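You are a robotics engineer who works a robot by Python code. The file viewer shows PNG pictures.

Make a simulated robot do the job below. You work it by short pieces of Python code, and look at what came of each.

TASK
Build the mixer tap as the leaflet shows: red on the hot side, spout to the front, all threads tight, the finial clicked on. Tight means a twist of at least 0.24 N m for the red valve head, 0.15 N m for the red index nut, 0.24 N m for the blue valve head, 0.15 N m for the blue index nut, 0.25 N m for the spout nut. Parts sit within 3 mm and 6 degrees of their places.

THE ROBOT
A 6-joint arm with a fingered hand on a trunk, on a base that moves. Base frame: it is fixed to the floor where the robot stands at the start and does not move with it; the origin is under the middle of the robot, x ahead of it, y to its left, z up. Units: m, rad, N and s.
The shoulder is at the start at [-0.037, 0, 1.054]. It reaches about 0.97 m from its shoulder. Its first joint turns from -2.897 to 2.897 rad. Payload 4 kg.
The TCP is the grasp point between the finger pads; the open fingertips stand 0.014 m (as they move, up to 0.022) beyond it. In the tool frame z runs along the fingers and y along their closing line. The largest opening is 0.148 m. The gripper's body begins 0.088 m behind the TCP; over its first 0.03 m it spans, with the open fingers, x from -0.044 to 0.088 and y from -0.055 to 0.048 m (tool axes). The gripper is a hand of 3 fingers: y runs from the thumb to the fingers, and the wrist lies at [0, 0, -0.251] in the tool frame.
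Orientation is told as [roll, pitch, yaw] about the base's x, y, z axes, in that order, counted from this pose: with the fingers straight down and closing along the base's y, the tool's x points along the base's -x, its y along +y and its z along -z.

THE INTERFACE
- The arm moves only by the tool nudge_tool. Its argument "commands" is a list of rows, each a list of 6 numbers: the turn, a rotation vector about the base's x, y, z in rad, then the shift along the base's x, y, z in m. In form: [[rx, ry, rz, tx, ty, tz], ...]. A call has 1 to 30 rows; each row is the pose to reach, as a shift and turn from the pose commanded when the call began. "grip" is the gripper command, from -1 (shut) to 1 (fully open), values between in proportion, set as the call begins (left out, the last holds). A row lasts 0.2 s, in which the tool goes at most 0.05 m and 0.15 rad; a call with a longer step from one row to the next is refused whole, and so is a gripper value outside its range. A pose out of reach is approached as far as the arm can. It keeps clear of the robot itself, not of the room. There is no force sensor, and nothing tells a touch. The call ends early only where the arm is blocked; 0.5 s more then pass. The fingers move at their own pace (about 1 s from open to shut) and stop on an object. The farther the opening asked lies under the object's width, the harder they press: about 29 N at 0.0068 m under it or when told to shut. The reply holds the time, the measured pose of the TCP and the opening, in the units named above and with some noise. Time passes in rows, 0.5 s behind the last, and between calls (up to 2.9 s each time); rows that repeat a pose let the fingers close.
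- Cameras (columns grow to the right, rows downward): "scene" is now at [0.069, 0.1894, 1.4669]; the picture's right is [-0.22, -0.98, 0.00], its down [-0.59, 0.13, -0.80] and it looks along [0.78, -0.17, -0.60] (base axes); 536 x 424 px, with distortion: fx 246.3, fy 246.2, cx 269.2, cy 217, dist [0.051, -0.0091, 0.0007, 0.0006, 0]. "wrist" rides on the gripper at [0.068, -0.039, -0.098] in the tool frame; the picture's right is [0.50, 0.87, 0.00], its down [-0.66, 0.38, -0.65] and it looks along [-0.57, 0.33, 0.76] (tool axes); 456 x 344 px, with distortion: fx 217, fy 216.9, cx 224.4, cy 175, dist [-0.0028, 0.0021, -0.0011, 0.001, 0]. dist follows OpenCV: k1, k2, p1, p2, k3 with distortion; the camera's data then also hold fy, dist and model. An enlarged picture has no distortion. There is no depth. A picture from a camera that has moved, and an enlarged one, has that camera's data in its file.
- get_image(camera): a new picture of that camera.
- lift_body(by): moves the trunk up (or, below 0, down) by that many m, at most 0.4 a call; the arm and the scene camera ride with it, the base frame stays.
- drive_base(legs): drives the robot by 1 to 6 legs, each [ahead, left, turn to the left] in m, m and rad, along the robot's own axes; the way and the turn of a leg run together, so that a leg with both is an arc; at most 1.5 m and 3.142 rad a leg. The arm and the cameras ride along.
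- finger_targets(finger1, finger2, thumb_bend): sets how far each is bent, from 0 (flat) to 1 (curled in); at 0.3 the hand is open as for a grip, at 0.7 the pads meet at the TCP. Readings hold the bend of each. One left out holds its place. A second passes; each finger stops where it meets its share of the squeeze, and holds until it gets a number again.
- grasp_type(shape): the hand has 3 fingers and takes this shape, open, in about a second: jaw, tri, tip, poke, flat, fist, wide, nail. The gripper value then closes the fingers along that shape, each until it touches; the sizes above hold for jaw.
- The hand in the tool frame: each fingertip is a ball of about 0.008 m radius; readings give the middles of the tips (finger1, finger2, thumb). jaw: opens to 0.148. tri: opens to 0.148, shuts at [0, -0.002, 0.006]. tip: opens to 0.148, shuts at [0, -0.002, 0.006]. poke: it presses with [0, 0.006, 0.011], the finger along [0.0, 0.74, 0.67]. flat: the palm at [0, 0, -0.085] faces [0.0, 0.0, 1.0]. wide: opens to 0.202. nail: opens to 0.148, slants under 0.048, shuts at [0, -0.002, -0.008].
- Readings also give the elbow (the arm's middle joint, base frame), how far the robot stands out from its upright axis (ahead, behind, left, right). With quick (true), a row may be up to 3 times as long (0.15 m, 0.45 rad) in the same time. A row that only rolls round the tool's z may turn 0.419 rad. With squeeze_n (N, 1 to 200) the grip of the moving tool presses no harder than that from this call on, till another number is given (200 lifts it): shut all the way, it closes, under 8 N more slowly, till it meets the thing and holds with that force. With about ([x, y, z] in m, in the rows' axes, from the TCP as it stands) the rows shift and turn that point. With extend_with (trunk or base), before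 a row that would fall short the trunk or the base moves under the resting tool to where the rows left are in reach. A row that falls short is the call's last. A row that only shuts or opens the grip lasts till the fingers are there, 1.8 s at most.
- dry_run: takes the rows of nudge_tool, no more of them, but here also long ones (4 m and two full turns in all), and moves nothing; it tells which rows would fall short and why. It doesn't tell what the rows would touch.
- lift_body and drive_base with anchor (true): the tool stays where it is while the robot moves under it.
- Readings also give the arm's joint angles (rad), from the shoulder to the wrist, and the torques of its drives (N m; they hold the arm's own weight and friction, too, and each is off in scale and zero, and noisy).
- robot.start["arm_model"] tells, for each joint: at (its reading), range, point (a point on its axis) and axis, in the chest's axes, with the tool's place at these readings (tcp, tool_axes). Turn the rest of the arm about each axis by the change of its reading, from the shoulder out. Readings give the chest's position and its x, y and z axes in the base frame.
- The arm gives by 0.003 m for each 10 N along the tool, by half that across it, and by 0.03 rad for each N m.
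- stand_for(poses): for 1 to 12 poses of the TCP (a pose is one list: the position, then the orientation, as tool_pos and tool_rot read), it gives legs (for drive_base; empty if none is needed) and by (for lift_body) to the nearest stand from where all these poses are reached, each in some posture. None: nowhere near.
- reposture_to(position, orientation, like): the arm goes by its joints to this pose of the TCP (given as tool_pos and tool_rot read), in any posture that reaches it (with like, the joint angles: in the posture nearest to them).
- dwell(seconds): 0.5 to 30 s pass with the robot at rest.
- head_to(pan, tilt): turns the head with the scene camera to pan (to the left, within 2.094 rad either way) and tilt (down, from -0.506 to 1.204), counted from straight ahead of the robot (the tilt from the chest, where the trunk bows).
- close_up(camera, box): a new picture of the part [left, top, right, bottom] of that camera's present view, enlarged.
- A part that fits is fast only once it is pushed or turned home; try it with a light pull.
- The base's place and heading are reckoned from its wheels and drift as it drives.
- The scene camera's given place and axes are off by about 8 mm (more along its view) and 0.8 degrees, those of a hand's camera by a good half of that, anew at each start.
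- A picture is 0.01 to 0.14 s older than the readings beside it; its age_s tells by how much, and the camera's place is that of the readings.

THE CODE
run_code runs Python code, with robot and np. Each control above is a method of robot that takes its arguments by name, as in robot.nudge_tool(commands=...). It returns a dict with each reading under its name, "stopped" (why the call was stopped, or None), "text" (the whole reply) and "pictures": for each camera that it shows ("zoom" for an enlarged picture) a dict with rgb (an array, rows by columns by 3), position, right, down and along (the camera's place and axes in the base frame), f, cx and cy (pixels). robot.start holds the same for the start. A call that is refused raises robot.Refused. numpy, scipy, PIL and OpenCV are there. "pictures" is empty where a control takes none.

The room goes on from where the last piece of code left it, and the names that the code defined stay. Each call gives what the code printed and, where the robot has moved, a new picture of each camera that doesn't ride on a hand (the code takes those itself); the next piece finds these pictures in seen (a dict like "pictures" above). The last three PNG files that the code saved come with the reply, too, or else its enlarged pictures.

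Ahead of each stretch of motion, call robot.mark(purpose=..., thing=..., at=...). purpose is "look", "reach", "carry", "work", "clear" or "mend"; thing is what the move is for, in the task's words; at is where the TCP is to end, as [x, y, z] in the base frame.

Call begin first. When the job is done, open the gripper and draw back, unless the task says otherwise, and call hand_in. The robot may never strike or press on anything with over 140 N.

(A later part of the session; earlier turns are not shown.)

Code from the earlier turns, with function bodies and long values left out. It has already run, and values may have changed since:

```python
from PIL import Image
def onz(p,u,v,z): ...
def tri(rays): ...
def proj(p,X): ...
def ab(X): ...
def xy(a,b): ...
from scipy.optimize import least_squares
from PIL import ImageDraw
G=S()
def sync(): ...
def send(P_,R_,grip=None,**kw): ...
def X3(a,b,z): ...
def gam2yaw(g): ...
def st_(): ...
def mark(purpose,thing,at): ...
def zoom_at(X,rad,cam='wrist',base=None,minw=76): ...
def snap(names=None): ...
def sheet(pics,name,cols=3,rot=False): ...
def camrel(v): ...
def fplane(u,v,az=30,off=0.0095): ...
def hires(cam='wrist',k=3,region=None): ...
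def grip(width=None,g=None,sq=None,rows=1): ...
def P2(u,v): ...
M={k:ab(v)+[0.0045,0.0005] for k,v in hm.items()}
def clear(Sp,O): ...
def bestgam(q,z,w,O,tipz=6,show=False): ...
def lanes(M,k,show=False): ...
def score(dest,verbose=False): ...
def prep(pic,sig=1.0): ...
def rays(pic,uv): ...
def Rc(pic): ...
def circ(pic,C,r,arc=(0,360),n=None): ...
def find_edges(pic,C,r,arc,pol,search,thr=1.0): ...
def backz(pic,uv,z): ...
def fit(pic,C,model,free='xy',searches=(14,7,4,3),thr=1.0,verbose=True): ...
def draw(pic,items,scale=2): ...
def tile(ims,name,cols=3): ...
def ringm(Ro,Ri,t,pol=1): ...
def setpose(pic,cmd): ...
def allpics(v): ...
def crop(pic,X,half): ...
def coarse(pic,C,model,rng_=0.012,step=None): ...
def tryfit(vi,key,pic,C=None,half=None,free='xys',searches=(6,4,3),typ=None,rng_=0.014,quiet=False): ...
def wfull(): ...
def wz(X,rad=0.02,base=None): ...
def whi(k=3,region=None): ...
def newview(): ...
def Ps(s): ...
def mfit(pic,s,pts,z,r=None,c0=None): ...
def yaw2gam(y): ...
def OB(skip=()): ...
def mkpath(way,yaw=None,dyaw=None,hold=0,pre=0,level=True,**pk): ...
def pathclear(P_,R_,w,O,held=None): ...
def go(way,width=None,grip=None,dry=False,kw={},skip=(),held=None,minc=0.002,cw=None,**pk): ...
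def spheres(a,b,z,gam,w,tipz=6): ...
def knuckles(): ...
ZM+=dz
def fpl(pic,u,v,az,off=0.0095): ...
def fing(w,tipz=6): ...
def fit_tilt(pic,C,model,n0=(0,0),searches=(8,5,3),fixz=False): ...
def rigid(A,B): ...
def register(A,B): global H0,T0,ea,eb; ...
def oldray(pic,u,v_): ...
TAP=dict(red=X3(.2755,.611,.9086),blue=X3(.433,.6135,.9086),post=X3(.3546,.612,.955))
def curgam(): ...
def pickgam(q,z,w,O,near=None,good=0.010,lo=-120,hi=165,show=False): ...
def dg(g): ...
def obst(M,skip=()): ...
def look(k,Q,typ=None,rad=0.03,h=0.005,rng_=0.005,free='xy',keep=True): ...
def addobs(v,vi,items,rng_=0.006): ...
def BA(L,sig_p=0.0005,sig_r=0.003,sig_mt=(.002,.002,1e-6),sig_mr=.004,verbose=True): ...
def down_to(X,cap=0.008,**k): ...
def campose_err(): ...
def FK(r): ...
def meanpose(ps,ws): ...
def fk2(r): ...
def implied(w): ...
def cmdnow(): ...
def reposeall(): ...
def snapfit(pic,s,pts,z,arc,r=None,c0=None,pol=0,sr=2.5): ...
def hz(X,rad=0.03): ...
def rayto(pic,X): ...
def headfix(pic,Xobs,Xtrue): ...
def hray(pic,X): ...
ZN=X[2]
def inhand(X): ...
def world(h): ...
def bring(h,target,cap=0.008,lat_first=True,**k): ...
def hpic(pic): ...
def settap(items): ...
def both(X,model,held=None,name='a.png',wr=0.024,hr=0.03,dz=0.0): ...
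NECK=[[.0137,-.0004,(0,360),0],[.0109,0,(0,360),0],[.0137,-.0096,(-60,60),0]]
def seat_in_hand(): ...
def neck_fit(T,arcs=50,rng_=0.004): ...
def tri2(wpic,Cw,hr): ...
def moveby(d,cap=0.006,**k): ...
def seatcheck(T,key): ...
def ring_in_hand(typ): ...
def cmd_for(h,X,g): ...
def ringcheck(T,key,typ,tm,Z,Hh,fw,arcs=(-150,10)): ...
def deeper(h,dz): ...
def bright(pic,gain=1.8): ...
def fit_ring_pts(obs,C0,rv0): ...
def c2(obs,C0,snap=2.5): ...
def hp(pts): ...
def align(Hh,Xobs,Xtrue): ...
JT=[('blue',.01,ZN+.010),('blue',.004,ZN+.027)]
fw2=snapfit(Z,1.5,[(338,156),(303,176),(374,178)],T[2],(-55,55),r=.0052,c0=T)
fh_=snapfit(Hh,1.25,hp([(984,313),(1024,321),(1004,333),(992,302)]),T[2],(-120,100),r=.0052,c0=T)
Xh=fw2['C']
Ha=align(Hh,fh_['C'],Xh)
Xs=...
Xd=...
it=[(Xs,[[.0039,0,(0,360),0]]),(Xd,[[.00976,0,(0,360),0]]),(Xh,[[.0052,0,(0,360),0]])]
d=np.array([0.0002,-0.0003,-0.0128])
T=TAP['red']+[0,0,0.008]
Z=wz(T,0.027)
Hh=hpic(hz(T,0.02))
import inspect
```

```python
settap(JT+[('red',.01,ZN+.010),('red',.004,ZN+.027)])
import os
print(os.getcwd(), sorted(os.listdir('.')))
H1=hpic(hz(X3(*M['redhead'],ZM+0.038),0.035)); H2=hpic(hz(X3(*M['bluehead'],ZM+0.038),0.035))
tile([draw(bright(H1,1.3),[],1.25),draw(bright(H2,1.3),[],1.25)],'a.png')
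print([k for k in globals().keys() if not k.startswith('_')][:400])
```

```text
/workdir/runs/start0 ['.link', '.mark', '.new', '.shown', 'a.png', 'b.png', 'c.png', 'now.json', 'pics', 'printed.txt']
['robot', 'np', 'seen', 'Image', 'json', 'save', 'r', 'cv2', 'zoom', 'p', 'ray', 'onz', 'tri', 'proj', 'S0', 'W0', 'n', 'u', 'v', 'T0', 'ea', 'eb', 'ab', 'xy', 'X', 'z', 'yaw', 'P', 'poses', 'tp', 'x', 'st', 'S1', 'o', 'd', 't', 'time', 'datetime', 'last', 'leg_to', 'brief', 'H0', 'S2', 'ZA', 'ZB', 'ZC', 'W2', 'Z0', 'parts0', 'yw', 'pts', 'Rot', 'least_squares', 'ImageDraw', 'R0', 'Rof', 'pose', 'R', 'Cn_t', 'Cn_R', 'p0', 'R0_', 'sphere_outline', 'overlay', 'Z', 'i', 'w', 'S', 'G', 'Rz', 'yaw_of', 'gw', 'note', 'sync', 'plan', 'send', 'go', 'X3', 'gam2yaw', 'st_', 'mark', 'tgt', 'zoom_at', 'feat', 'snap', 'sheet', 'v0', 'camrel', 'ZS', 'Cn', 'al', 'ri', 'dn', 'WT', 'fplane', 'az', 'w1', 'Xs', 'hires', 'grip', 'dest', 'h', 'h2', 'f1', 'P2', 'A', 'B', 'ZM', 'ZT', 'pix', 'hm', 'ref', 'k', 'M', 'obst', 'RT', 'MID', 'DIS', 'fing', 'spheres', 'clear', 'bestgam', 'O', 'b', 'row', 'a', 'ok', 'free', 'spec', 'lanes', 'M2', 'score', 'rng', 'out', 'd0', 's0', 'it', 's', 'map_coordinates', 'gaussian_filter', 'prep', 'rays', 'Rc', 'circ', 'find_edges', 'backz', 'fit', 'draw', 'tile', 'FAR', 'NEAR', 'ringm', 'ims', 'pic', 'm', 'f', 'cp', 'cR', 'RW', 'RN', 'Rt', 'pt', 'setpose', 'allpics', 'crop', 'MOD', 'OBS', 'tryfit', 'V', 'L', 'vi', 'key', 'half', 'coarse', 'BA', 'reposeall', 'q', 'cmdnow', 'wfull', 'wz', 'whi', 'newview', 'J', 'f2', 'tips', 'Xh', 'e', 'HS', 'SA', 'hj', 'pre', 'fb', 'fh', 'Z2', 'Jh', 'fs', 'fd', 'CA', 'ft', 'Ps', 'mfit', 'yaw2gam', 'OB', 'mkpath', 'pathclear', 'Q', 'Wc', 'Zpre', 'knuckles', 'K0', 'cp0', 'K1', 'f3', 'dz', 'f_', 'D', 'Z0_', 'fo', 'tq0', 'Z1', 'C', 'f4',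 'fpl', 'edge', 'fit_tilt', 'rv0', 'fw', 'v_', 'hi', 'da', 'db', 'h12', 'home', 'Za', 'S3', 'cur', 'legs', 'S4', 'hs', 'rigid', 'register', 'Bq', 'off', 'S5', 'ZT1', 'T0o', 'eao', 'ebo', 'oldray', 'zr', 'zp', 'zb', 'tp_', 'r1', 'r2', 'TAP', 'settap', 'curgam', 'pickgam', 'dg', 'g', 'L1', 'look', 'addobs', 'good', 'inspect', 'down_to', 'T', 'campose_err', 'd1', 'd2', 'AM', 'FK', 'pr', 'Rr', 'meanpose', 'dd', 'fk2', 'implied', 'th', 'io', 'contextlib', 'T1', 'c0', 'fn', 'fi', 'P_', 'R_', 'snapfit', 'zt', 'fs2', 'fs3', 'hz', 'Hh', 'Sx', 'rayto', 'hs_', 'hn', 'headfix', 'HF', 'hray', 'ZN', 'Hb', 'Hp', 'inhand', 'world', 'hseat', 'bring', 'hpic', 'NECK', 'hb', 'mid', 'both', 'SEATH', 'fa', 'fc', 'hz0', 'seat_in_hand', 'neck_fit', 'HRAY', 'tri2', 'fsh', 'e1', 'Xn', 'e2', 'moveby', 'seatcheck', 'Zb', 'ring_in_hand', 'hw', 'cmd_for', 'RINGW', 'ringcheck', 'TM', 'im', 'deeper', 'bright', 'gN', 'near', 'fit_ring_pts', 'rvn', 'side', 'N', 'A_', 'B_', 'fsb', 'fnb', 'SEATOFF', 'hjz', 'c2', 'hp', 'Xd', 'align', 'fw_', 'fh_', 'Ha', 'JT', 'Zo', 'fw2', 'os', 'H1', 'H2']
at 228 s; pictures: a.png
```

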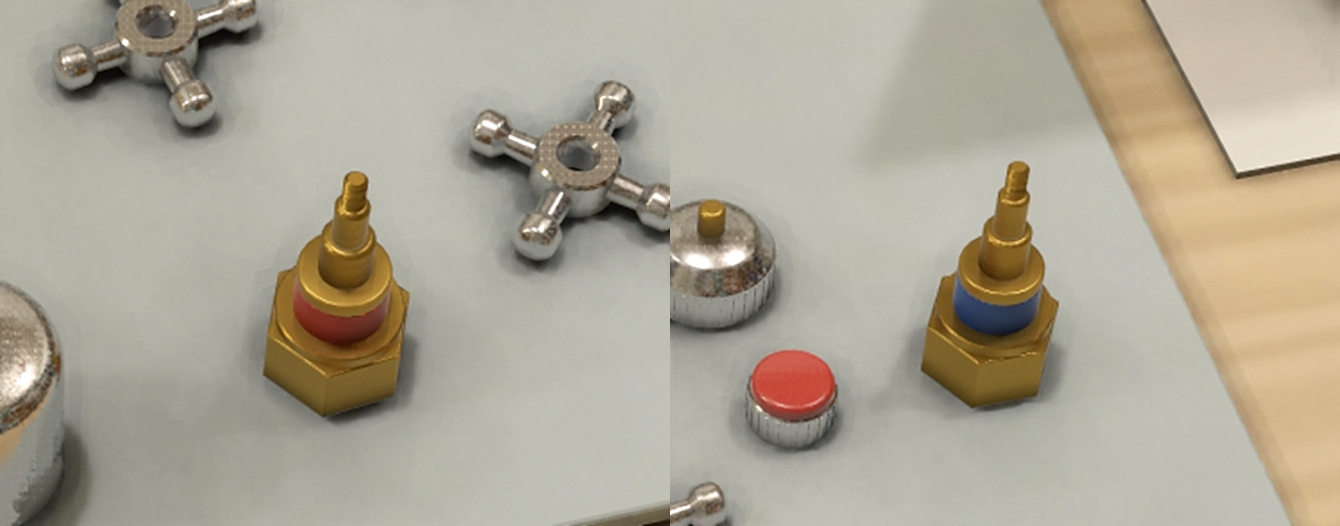

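```python
fs_=sorted([f for f in os.listdir('pics') if f.endswith('.png')])[:36]
ims_=[Image.open('pics/'+f).convert('RGB').resize((220,174)) for f in fs_]
W_=Image.new('RGB',(220*6,174*6))
for i,(im_,f) in enumerate(zip(ims_,fs_)):
    ImageDraw.Draw(im_).text((2,2),f,fill='red'); W_.paste(im_,(220*(i%6),174*(i//6)))
W_.save('a.png')
```

```text
at 228 s; pictures: a.png
```

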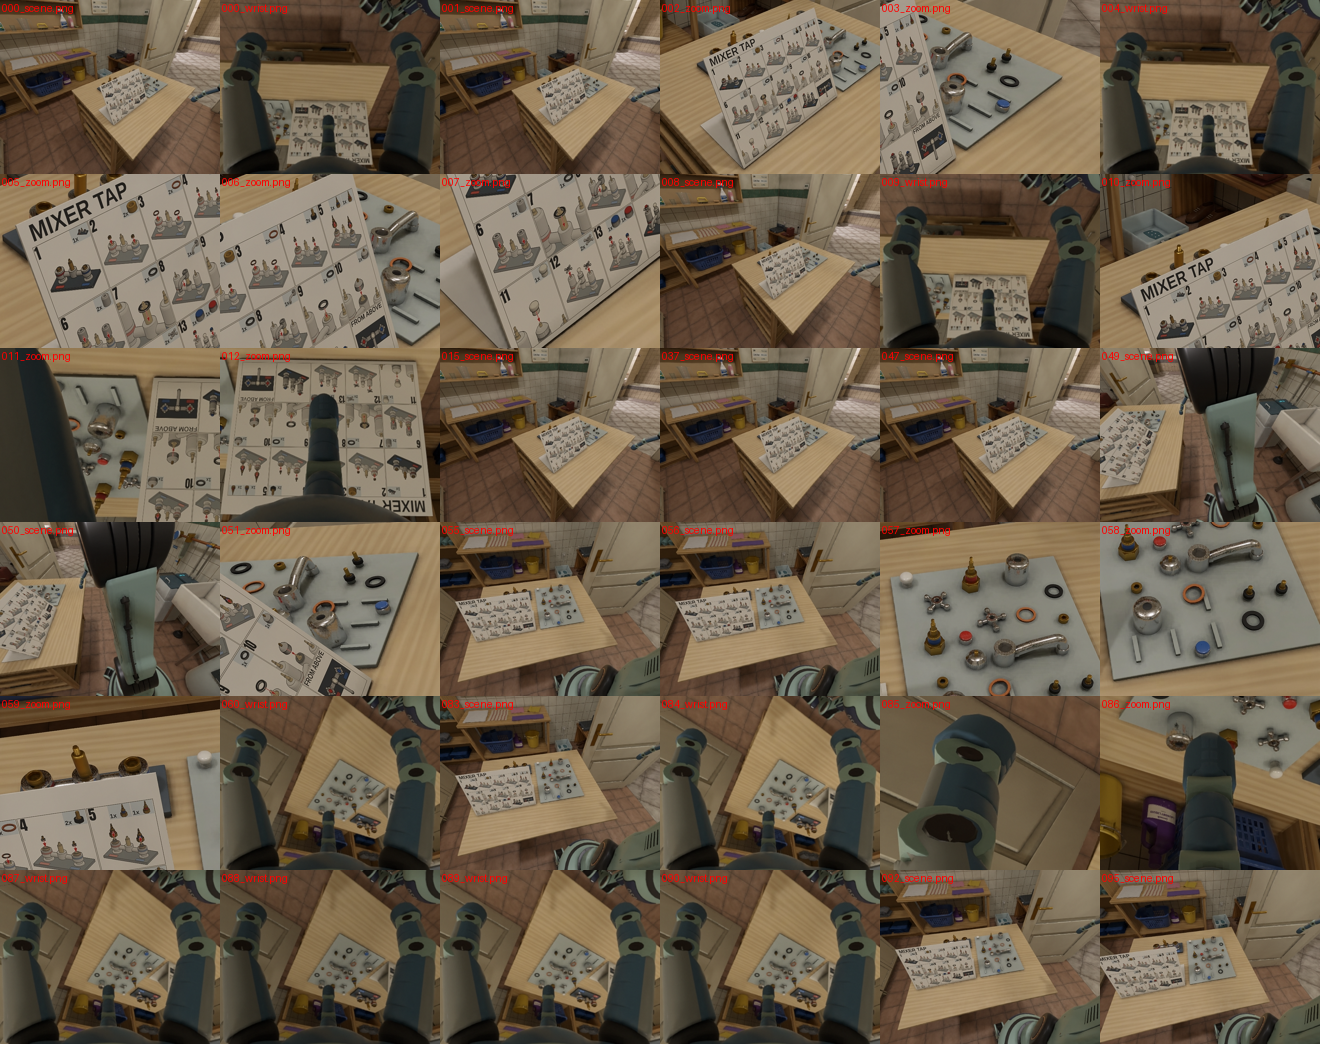

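```python
ims_=[Image.open('pics/%s_zoom.png'%f).convert('RGB') for f in ['006','007','051','059']]
print([i.size for i in ims_])
W_=Image.new('RGB',(1340,1060))
for i,im_ in enumerate(ims_): W_.paste(im_.resize((670,530),Image.BICUBIC),(670*(i%2),530*(i//2)))
W_.save('a.png')
print([f for f in sorted(os.listdir('pics')) if f.endswith('zoom.png')][:40])
```

```text
[(536, 421), (536, 421), (536, 421), (536, 421)]
['002_zoom.png', '003_zoom.png', '005_zoom.png', '006_zoom.png', '007_zoom.png', '010_zoom.png', '011_zoom.png', '012_zoom.png', '051_zoom.png', '057_zoom.png', '058_zoom.png', '059_zoom.png', '085_zoom.png', '086_zoom.png', '097_zoom.png', '098_zoom.png', '099_zoom.png', '100_zoom.png', '101_zoom.png', '102_zoom.png', '105_zoom.png', '106_zoom.png', '107_zoom.png', '109_zoom.png', '111_zoom.png', '112_zoom.png', '115_zoom.png', '116_zoom.png', '119_zoom.png', '120_zoom.png', '121_zoom.png', '122_zoom.png', '123_zoom.png', '124_zoom.png', '125_zoom.png', '126_zoom.png', '127_zoom.png', '128_zoom.png', '129_zoom.png', '130_zoom.png']
at 228 s; pictures: a.png
```

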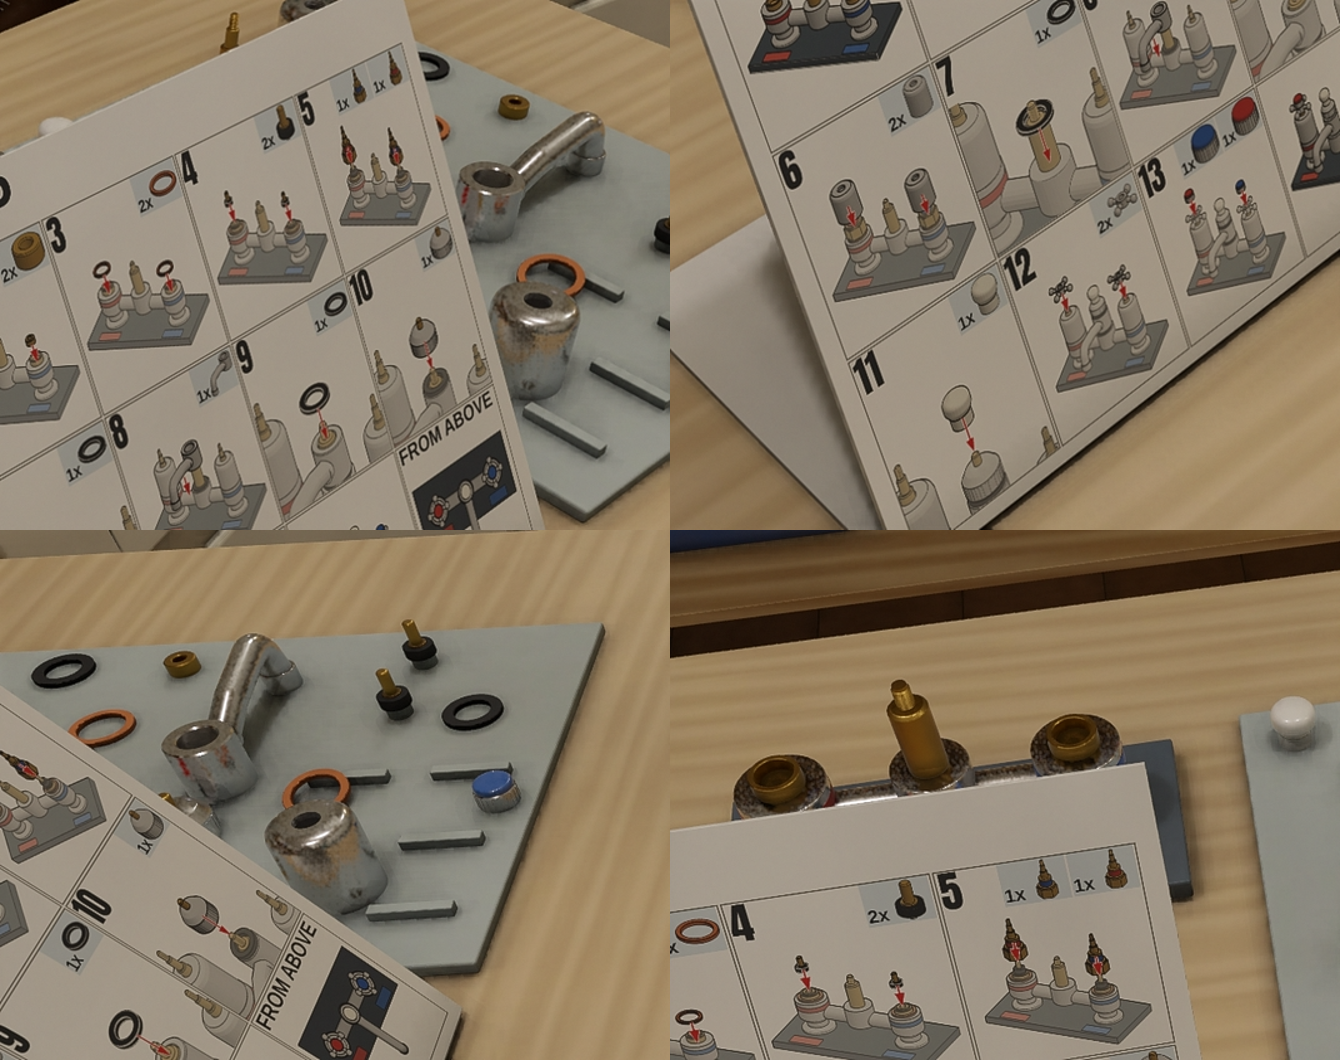

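```python
def hexfit(pic,s,bot,top,z0,c0,Rc=None,hh=None):
    """bot/top: pixel lists of hex vertices on the bottom/top edge"""
    Eb=np.array([Ps(s)(*p) for p in bot]).reshape(-1,2); Et=np.array([Ps(s)(*p) for p in top]).reshape(-1,2)
    best=None
    for ph0 in np.radians([0,20,40]):
        def verts(x,z):
            R_=Rc or x[3]; return np.array([[*(xy(*(x[:2]+R_*np.array([np.cos(x[2]+k*np.pi/3),np.sin(x[2]+k*np.pi/3)])))[:2]),z] for k in range(6)])
        def res(x):
            out=[]
            for E,z in((Eb,z0),(Et,z0+(hh or x[4]))):
                if len(E):
                    Pp=proj(pic,verts(x,z)); 
                    for e in E: out+=list(e-Pp[np.linalg.norm(Pp-e,axis=1).argmin()])
            return np.r_[out,(x[3]-.018)*50,(x[4]-.016)*50]
        sol=least_squares(res,[*c0,ph0,.018,.016],x_scale=[1e-3,1e-3,.05,1e-3,1e-3])
        if best is None or sol.cost<best.cost: best=sol
    x=best.x; print('hex ab',x[:2],'vertex az %.1f flat az %.1f'%(np.degrees(x[2])%60,(np.degrees(x[2])+30)%60),'Rc %.2f h %.2f'%(x[3]*1e3,x[4]*1e3),'rms px %.2f'%np.sqrt(np.mean(best.fun[:-2]**2)))
    return x
xr=hexfit(H1,1.25,[(264,376),(326,416),(394,398)],[(266,338),(329,378),(398,357),(410,297),(281,272)],ZM,M['redhead'])
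xb=hexfit(H2,1.25,[(921-670,368),(977-670,407),(1040-670,394)],[(925-670,329),(983-670,369),(1047-670,353),(1058-670,299),(941-670,275)],ZM,M['bluehead'])
HEADM=[[.0153,.0165,(-100,100),0],[.0112,.0175,(-80,80),0],[.0112,.0335,(-80,80),0],[.0112,.0385,(-180,180),0],[.0063,.0385,(-80,80),0],[.0063,.053,(-100,100),0],[.0042,.067,(-100,100),0],[.003,.077,(-180,180),0]]
tile([draw(bright(H1,1.3),[(X3(*xr[:2],ZM),HEADM)],1.25),draw(bright(H2,1.3),[(X3(*xb[:2],ZM),HEADM)],1.25)],'a.png')
w_=robot.get_image(camera='wrist'); print([k for k in w_.keys()])
for w in (.032,.038,.044,.05):
    print(w,[ (g,round(clear(spheres(*ab(TAP['red']),ZN-.0074+.018,g,w,7),[o for o in OB() if o[0]=='tappost'])[0]*1e3,1)) for g in (40,50,60,70)])
```

```text
hex ab [0.6857 0.6257] vertex az 4.6 flat az 34.6 Rc 19.24 h 18.32 rms px 1.15
hex ab [0.5853 0.4767] vertex az 1.3 flat az 31.3 Rc 20.00 h 17.29 rms px 1.33
['stopped', 'text', 'taken', 'pictures']
0.032 [(40, np.float64(14.7)), (50, np.float64(8.9)), (60, np.float64(6.3)), (70, np.float64(8.0))]
0.038 [(40, np.float64(13.9)), (50, np.float64(7.7)), (60, np.float64(5.0)), (70, np.float64(6.8))]
0.044 [(40, np.float64(13.2)), (50, np.float64(6.6)), (60, np.float64(3.7)), (70, np.float64(5.6))]
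0.05 [(40, np.float64(12.3)), (50, np.float64(5.4)), (60, np.float64(2.2)), (70, np.float64(4.3))]
at 228 s; pictures: a.png
```

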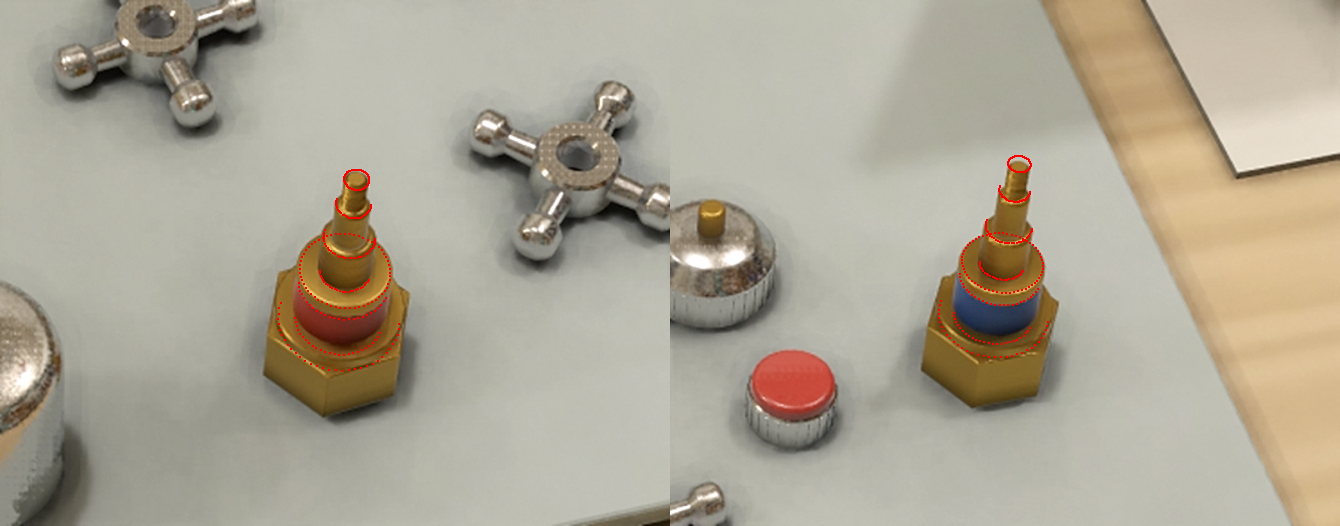

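```python
M['redhead']=np.array([0.6872,0.6270]); Q=X3(*M['redhead'],ZM)
mark('reach','red valve head',Q+[0,0,.017])
r=go([(G.cp+[0,0,.05],0.02),(Q+[0,0,.15],0.045),(Q+[0,0,.085],0.02)],dyaw=dg(153),yaw_seg=[1],width=0.05,blend=0.03,skip=('redhead',))
st_()
Z=wz(Q+[0,0,.03],0.04); Hh=hpic(hz(Q+[0,0,.04],0.04))
tile([draw(bright(Z,1.3),[(Q,HEADM)],1.5),draw(bright(Hh,1.3),[],1.25)],'a.png')
```

```text
rows 15 clear 11.9 mm ('tappost', 4) 
t 230.9 ab [0.6885 0.6272] z 0.9145 err mm [ 0.816  -1.0632 -0.0713] rot err [-0.004   0.001  -0.0012] w 0.0501 bend [0.56, 0.57, 0.56] q [-0.021, 0.576, 0.0, 1.885, 0.002, 0.59, -2.128] tq [0.37, -17.36, 0.23, -4.97, 0.12, -0.03, -0.03]
at 231 s; pictures: scene, a.png
```

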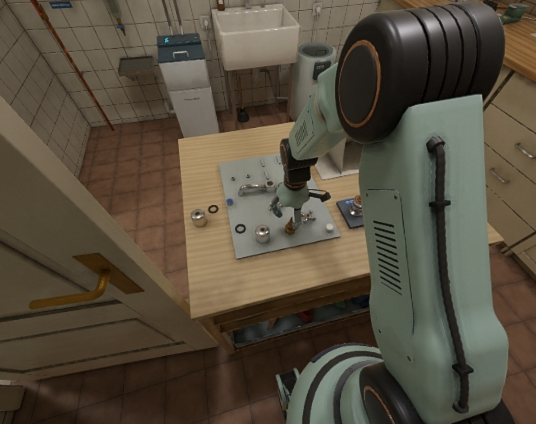

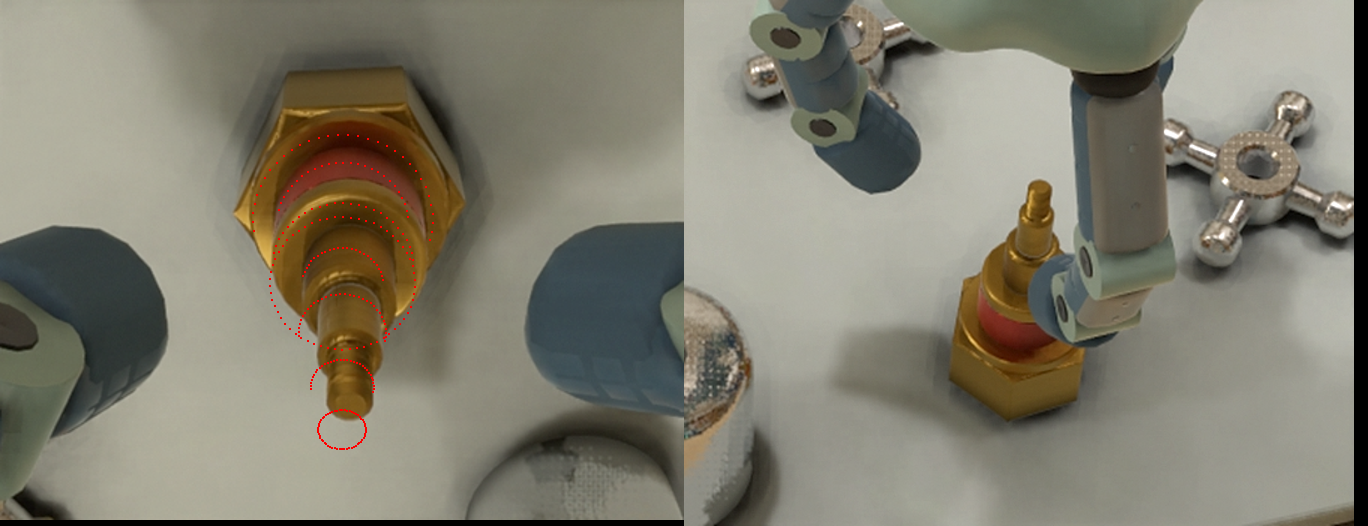

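```python
xw=hexfit(Z,1.5,[(289,71),(401,67)],[(283,109),(408,105),(234,214),(465,205)],ZM,M['redhead'])
Qw=X3(*xw[:2],ZM)
# band-top ring and tip
f=fit(Z,Qw+[0,0,.0385],[[.0112,0,(-110,110),0]],'xyr',searches=(8,5,3))
print(ab(f['C']))
print('tip tri',tri(Z,Ps(1.5)(350,401),Hh,Ps(1.25)(1039-684,187)) if False else '')
tile([draw(bright(Z,1.3),[(Qw,HEADM)],1.5),draw(bright(Hh,1.3),[(Qw,HEADM)],1.25)],'a.png')
```

```text
hex ab [0.6842 0.6297] vertex az 5.2 flat az 35.2 Rc 19.24 h 18.98 rms px 0.35
C [ 1.1657 -0.2755  0.8681] r [np.float64(11.91)] n [47] rms 0.71
[0.6849 0.6295]
tip tri 
at 231 s; pictures: a.png
```

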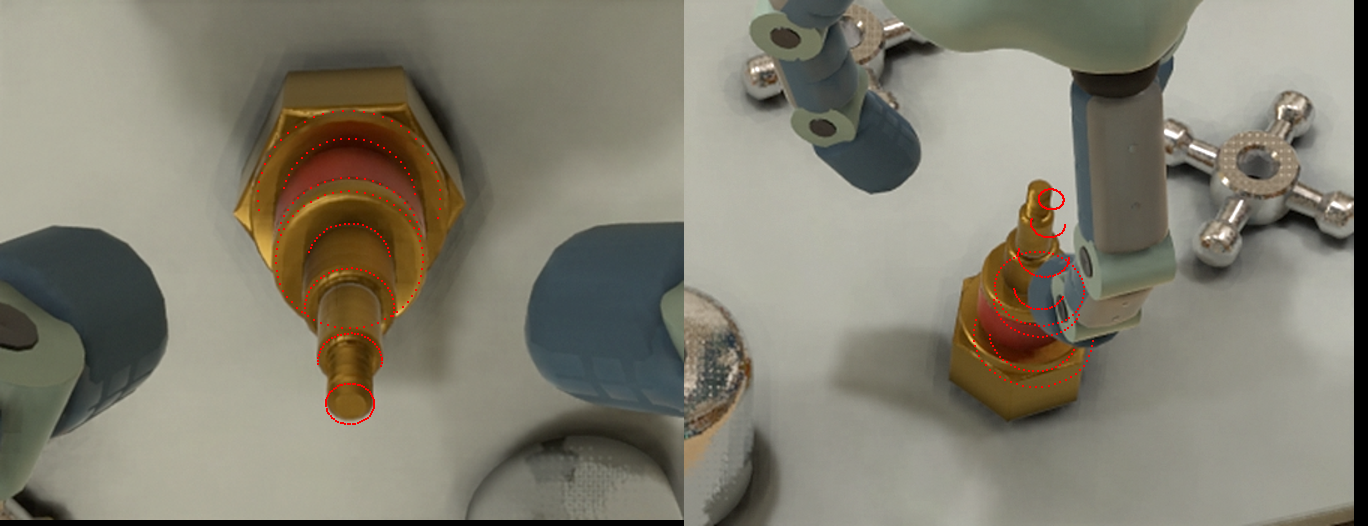

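```python
Qw=X3(0.6845,0.6296,ZM); M['redhead']=ab(Qw)
off=G.cp-cmdnow()[0]; print('off',off*1e3)
tg=Qw+[0,0,.017]+off*[1,1,0]
r=go([(tg+[0,0,.035],0.018),(tg,0.012)],dyaw=dg(155),yaw_seg=[0],skip=('redhead',),vend=0.004,blend=0.01)
r=grip(g=-1,sq=25); st_()
Z=wz(Qw+[0,0,.02],0.04); Hh=hpic(hz(Qw+[0,0,.03],0.04))
tile([draw(bright(Z,1.3),[(Qw,HEADM)],1.5),draw(bright(Hh,1.3),[],1.25)],'a.png')
```

```text
off [-0.8563  1.4417 -0.06  ]
rows 6 clear -1.3 mm ('crossB', 5) 
Traceback (most recent call last):
  File "code135", line 4, in <module>
    r=go([(tg+[0,0,.035],0.018),(tg,0.012)],dyaw=dg(155),yaw_seg=[0],skip=('redhead',),vend=0.004,blend=0.01)
  File "code46", line 33, in go
    if c[0]<minc or not t.startswith('every'): raise RuntimeError('path refused by my own check')
                                               ^^^^^^^^^^^^^^^^^^^^^^^^^^^^^^^^^^^^^^^^^^^^^^^^^^
RuntimeError: path refused by my own check
at 231 s; pictures: scene
```

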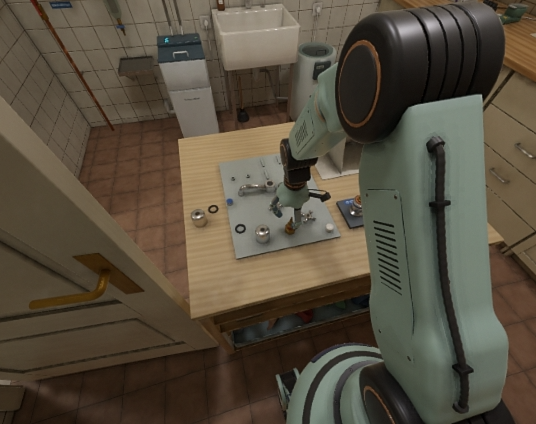

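```python
cb=[ab(onz(H1,*Ps(1.25)(*p),ZM+.0065)) for p in [(489,131),(614,103),(535,237),(655,205)]]
hubB=ab(onz(H1,*Ps(1.25)(577,155),ZM+.013))
print(np.array(cb),hubB,[ (round(np.degrees(np.arctan2(*(c-hubB)[::-1]))%360,1),round(np.linalg.norm(c-hubB)*1e3,1)) for c in cb])
sh=ab(Qw)-xr[:2]; print('head cam shift',sh)
Ob=[('end',*(c+sh),.0062,ZM+.013) for c in cb]+[('hub',*(hubB+sh),.012,ZM+.013)]
for w in (.05,.046,.044,.034): print(w,clear(spheres(*ab(tg),tg[2],155,w,8),Ob),clear(spheres(*ab(tg),tg[2],155,w,8),OB(('redhead',))))
```

```text
[[0.6264 0.5716]
 [0.5908 0.5709]
 [0.6258 0.6074]
 [0.5918 0.6053]] [0.6087 0.5892] [(np.float64(315.3), np.float64(25.0)), (np.float64(225.7), np.float64(25.6)), (np.float64(46.7), np.float64(25.0)), (np.float64(136.2), np.float64(23.4))]
head cam shift [-0.0012  0.0039]
0.05 (np.float64(0.008312332152052033), 'end') (np.float64(-0.0012659627585464104), 'crossB')
0.046 (np.float64(0.008976918796136355), 'end') (np.float64(-0.0003450676037016088), 'crossB')
0.044 (np.float64(0.00933157913725786), 'end') (np.float64(0.00017989019254344325), 'crossB')
0.034 (np.float64(0.011068985042259975), 'end') (np.float64(0.0026709395670385366), 'crossB')
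at 231 s; pictures: none, as the robot has not moved
```

```python
r=go([(tg+[0,0,.035],0.018),(tg,0.012)],dyaw=dg(155),yaw_seg=[0],skip=('redhead','crossB'),vend=0.004,blend=0.01,width=0.046)
st_()
r=grip(g=-1,sq=25); st_()
Z=wz(Qw+[0,0,.02],0.04); Hh=hpic(hz(Qw+[0,0,.03],0.04))
tile([draw(bright(Z,1.3),[(Qw,HEADM)],1.5),draw(bright(Hh,1.3),[],1.25)],'a.png')
```

```text
rows 6 clear 18.9 mm ('shroudB', 5) 
t 232.4 ab [0.6827 0.6316] z 0.8469 err mm [1.7061 1.0734 0.3287] rot err [-0.0022 -0.0023  0.0009] w 0.0449 bend [0.58, 0.58, 0.58] q [-0.01, 0.717, 0.0, 1.88, 0.005, 0.456, -2.178] tq [0.09, -18.42, 0.03, -4.02, -0.02, -0.06, 0.05]
t 233.5 ab [0.6827 0.6316] z 0.8471 err mm [1.7061 1.0734 0.5287] rot err [-0.0013 -0.0005  0.0009] w 0.0304 bend [0.63, 0.62, 0.62] q [-0.01, 0.717, 0.0, 1.881, 0.005, 0.454, -2.178] tq [0.09, -18.36, 0.0, -4.36, 0.0, -0.02, 0.01]
at 233 s; pictures: scene, a.png
```

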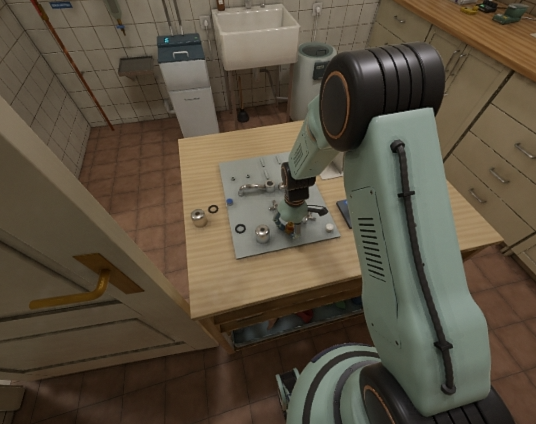

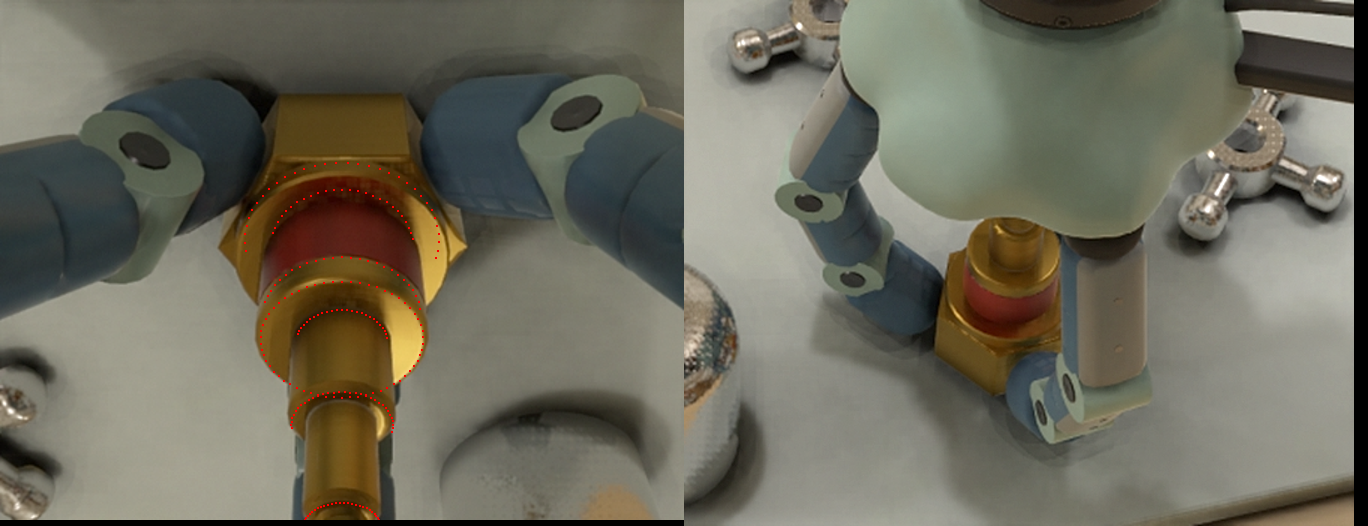

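```python
xw=hexfit(Z,1.5,[(279,96),(405,94)],[(272,160),(413,158),(219,248),(467,246)],ZM,M['redhead'])
Qh=X3(*xw[:2],ZM); hh=inhand(Qh); print('in hand',hh*1e3)
f=fit(Z,Qh+[0,0,.0385],[[.0112,0,(-110,110),0]],'xyr',searches=(5,4,3)); print(inhand(f['C'])*1e3)
Zh0=Z; Fh0=wfull()
M.pop('redhead'); M.pop('redbase',None); M.pop('bluebase',None)
for k in('m1','r1b','r2b','r3b','r4b'): M.pop(k,None)
T=TAP['red']+[0,0.0003,0]
tg=cmd_for(hh,T+[0,0,.036],150)
mark('carry','red valve head',cmd_for(hh,T+[0,0,-.001],150))
up=np.r_[G.cp[:2],0.93]
r=go([(G.cp+[0,0,.03],0.012),(np.r_[G.cp[:2]*0.85+tg[:2]*0.15,0.995],0.035),(tg+[0,0,.04],0.04),(tg,0.012)],dyaw=dg(150),yaw_seg=[1,2],held=(.02,.018),cw=0.033,blend=0.03,skip=('crossB',))
st_()
Z=wz(T+[0,0,.02],0.04); Hh=hpic(hz(T+[0,0,.03],0.04))
tile([draw(bright(Z,1.3),[(world(hh),HEADM)],1.5),draw(bright(Hh,1.3),[],1.25)],'a.png')
```

```text
hex ab [0.6839 0.6301] vertex az 5.7 flat az 35.7 Rc 19.48 h 18.45 rms px 1.31
in hand [-0.8668  0.09   17.2172]
C [ 1.1651 -0.2751  0.8681] r [np.float64(11.51)] n [46] rms 0.47
[ -1.7917  -0.0747 -21.2817]
rows 18 clear 16.0 mm ('tapred', 17) 
t 237.5 ab [0.2726 0.6071] z 0.9576 err mm [ 1.0304 -1.7892  0.1748] rot err [-0.0002  0.0036  0.0072] w 0.0303 bend [0.63, 0.62, 0.62] q [0.681, 0.887, 0.0, 1.127, 0.065, 1.056, -2.812] tq [1.48, -23.5, -0.17, -6.88, 0.01, -0.04, -0.01]
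at 238 s; pictures: scene, a.png
```

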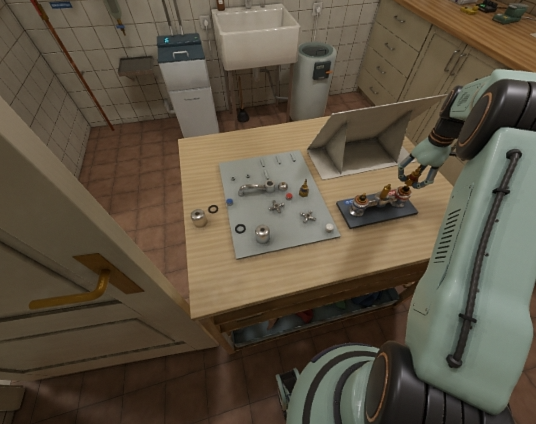

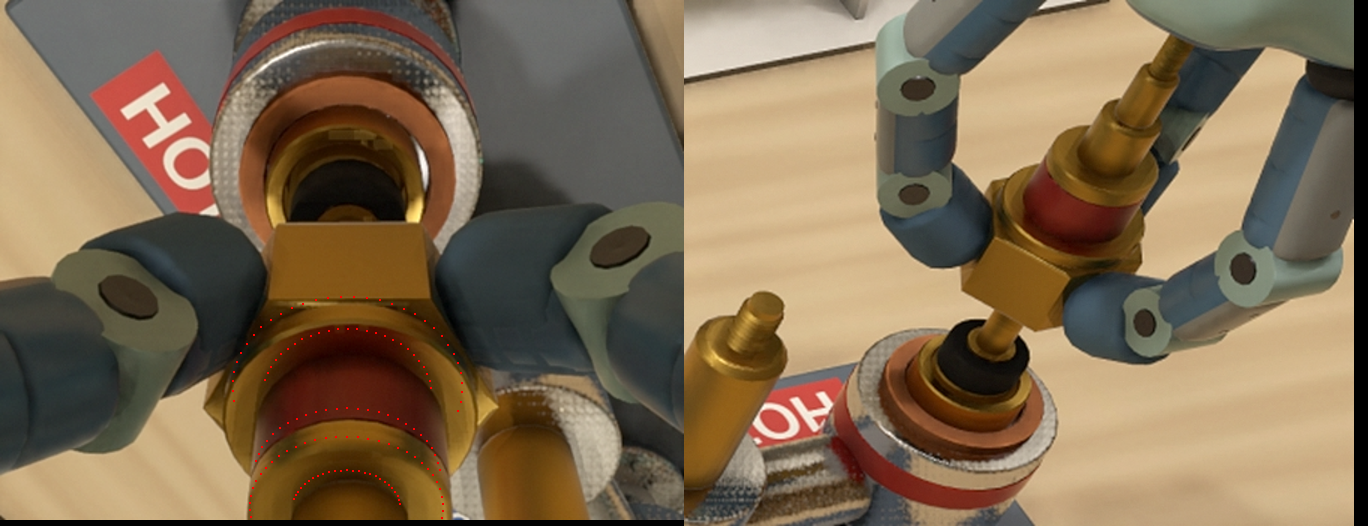

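```python
print(NECK)
zb=world(hh)[2]
x1=hexfit(Z,1.5,[(277,224),(421,223)],[(268,301),(432,300),(204,408),(498,405)],zb,ab(world(hh)),Rc=.01935,hh=.0187)
Xh=X3(*x1[:2],zb); print('hex',Xh,'pred',world(hh))
Zn=wz(TAP['red'],0.024); Hn=hpic(hz(TAP['red']+[0,0,.015],0.03))
fn=fit(Zn,TAP['red'],NECK,'xy',searches=(6,4,3))
tile([draw(bright(Zn,1.4),[(fn['C'],NECK)],1.5),draw(bright(Hn,1.3),[(fn['C'],NECK)],1.25)],'a.png')
```

```text
[[0.0137, -0.0004, (0, 360), 0], [0.0109, 0, (0, 360), 0], [0.0137, -0.0096, (-60, 60), 0]]
hex ab [0.274  0.6064] vertex az 1.1 flat az 31.1 Rc 18.00 h 16.00 rms px 0.99
hex [0.9464 0.0727 0.9402] pred [0.9459 0.0731 0.9402]
C [0.9454 0.0752 0.9042] r [13.7, 10.9, 13.7] n [61, 57, 30] rms 0.64
at 238 s; pictures: a.png
```

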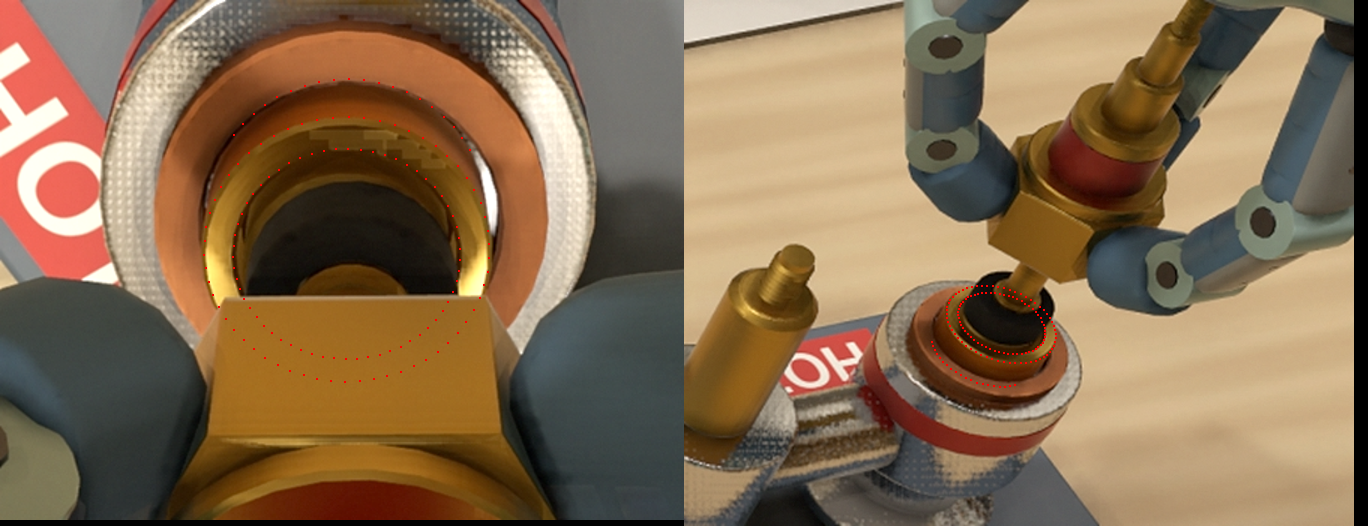

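```python
def drawhex(im,pic,s,X,az,Rc=.01935,hh=.0187,col='cyan'):
    d=ImageDraw.Draw(im); q=ab(X)
    for z in (X[2],X[2]+hh):
        V_=np.array([[*xy(*(q+Rc*np.array([np.cos(az+k*np.pi/3),np.sin(az+k*np.pi/3)])))[:2],z] for k in range(7)])
        for p in (proj(pic,V_)+.5)*s-.5: d.ellipse([p[0]-2,p[1]-2,p[0]+2,p[1]+2],outline=col)
    return im
HEADM=[[.0116,.0335,(-80,80),0],[.0116,.0385,(-180,180),0],[.0063,.053,(-100,100),0],[.0042,.067,(-100,100),0],[.003,.077,(-180,180),0]]
Hn=hpic(hz(TAP['red']+[0,0,.035],0.035))
im=draw(bright(Hn,1.3),[(fn['C'],NECK),(Xh,HEADM)],2.4); drawhex(im,Hn,2.4,Xh,x1[2]); im.save('a.png')
```

```text
at 238 s; pictures: a.png
```

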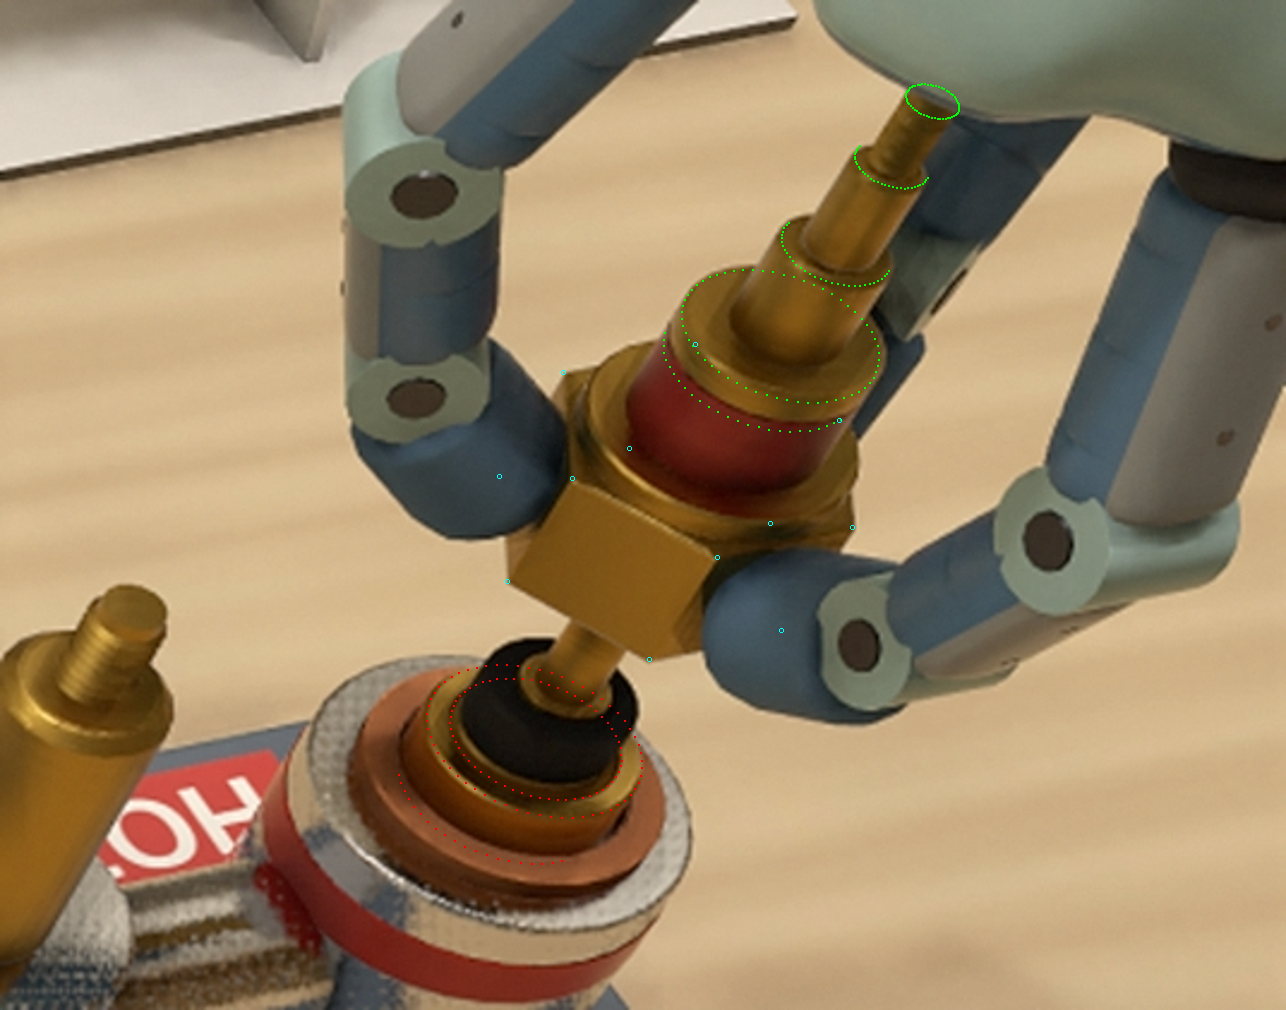

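```python
hh=inhand(Xh); CN=fn['C'].copy()
d=CN+[0,0,.003]-Xh
r=go([(G.cp+d*[1,1,.25],0.008),(G.cp+d,0.008)],vend=.003,vstart=.005,blend=.003,minc=-1)
st_()
def headcheck(T,hh,az,scale=2.0):
    Z=wz(T+[0,0,.004],0.03); Hn=hpic(hz(T+[0,0,.012],0.026)); X=world(hh)
    a=drawhex(draw(bright(Z,1.4),[(T,[NECK[2],[.025,-.0096,(-60,60),0]]),(X,HEADM)],1.5),Z,1.5,X,az); b=drawhex(draw(bright(Hn,1.3),[(T,[NECK[2],[.025,-.0096,(-60,60),0]]),(X,HEADM)],1.25),Hn,1.25,X,az)
    tile([a,b],'a.png'); print('head-neck mm',(X-T)*1e3); return Z,Hn
Z,Hn=headcheck(CN,hh,x1[2])
```

```text
rows 5 clear 0.9 mm ('tapred', 4) 
t 239.0 ab [0.2677 0.6074] z 0.9248 err mm [-0.0728  0.2255  0.3222] rot err [-0.0002  0.0036  0.0072] w 0.0307 bend [0.63, 0.62, 0.62] q [0.682, 0.935, 0.0, 1.127, 0.066, 1.005, -2.817] tq [1.69, -23.87, 0.33, -6.7, 0.01, -0.08, 0.03]
head-neck mm [-0.9347  1.3409  4.1772]
at 239 s; pictures: scene, a.png
```

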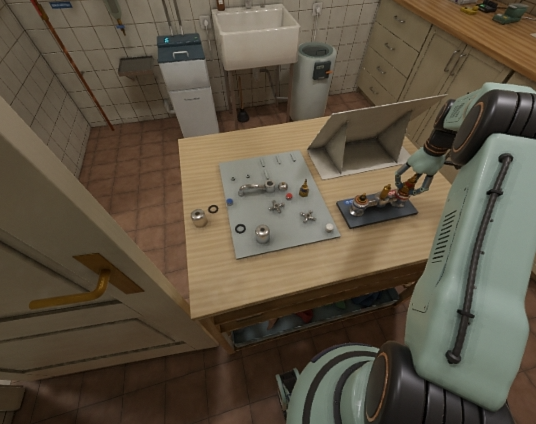

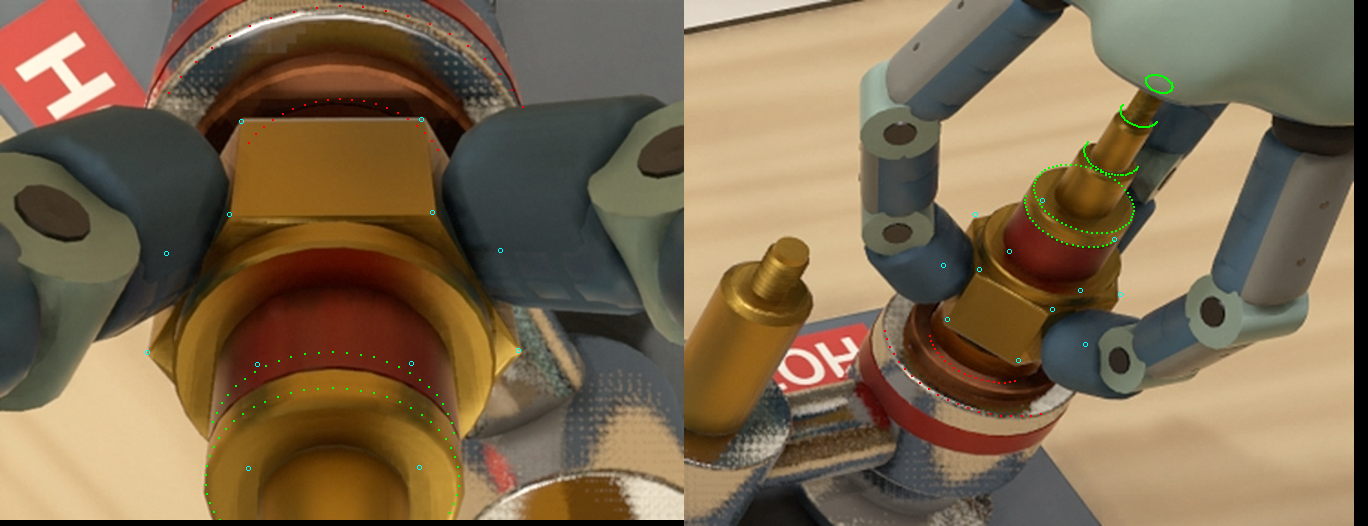

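```python
WM=[[.0187,0,(-50,50),0]]
zw=ZN-.0074
fw0=fit(Zn,np.r_[CN[:2],zw],[[.0187,0,(-100,100),0]],'xyr',searches=(6,4,3)); rw=fw0['model'][0][0]
Z=wz(CN+[0,0,.004],0.03)
fw1=fit(Z,fw0['C'],[[rw,0,(-45,45),-1 if 0 else 0]],'xy',searches=(3,2.5))
zb=world(hh)[2]
x2=hexfit(Z,1.5,[(241,118),(425,118)],[(230,215),(437,214),(150,350),(520,349)],zb,ab(world(hh)),Rc=.01935,hh=.0187)
Xh2=X3(*x2[:2],zb); CN2=CN+(fw1['C']-fw0['C']); print('wrist rel',(Xh2-CN2)*1e3)
Hn2=hpic(hz(TAP['red']+[0,0,.015],0.025))
a=draw(bright(Z,1.6),[(fw1['C'],[[rw,0,(-60,60),0]])],1.5); drawhex(a,Z,1.5,Xh2,x2[2])
im=draw(bright(Hn2,1.5),[(fw0['C'],[[rw,0,(-90,90),0]]),(CN+(Xh2-CN2),HEADM)],1.6); drawhex(im,Hn2,1.6,CN+(Xh2-CN2),x2[2]); tile([a,im],'a.png')
```

```text
C [0.9457 0.0747 0.8968] r [np.float64(19.56)] n [60] rms 0.26
C [0.9448 0.0748 0.8968] r [np.float64(19.56)] n [29] rms 0.23
hex ab [0.2697 0.6068] vertex az 0.9 flat az 30.9 Rc 18.00 h 16.00 rms px 1.10
wrist rel [0.1257 1.4077 4.1772]
at 239 s; pictures: a.png
```

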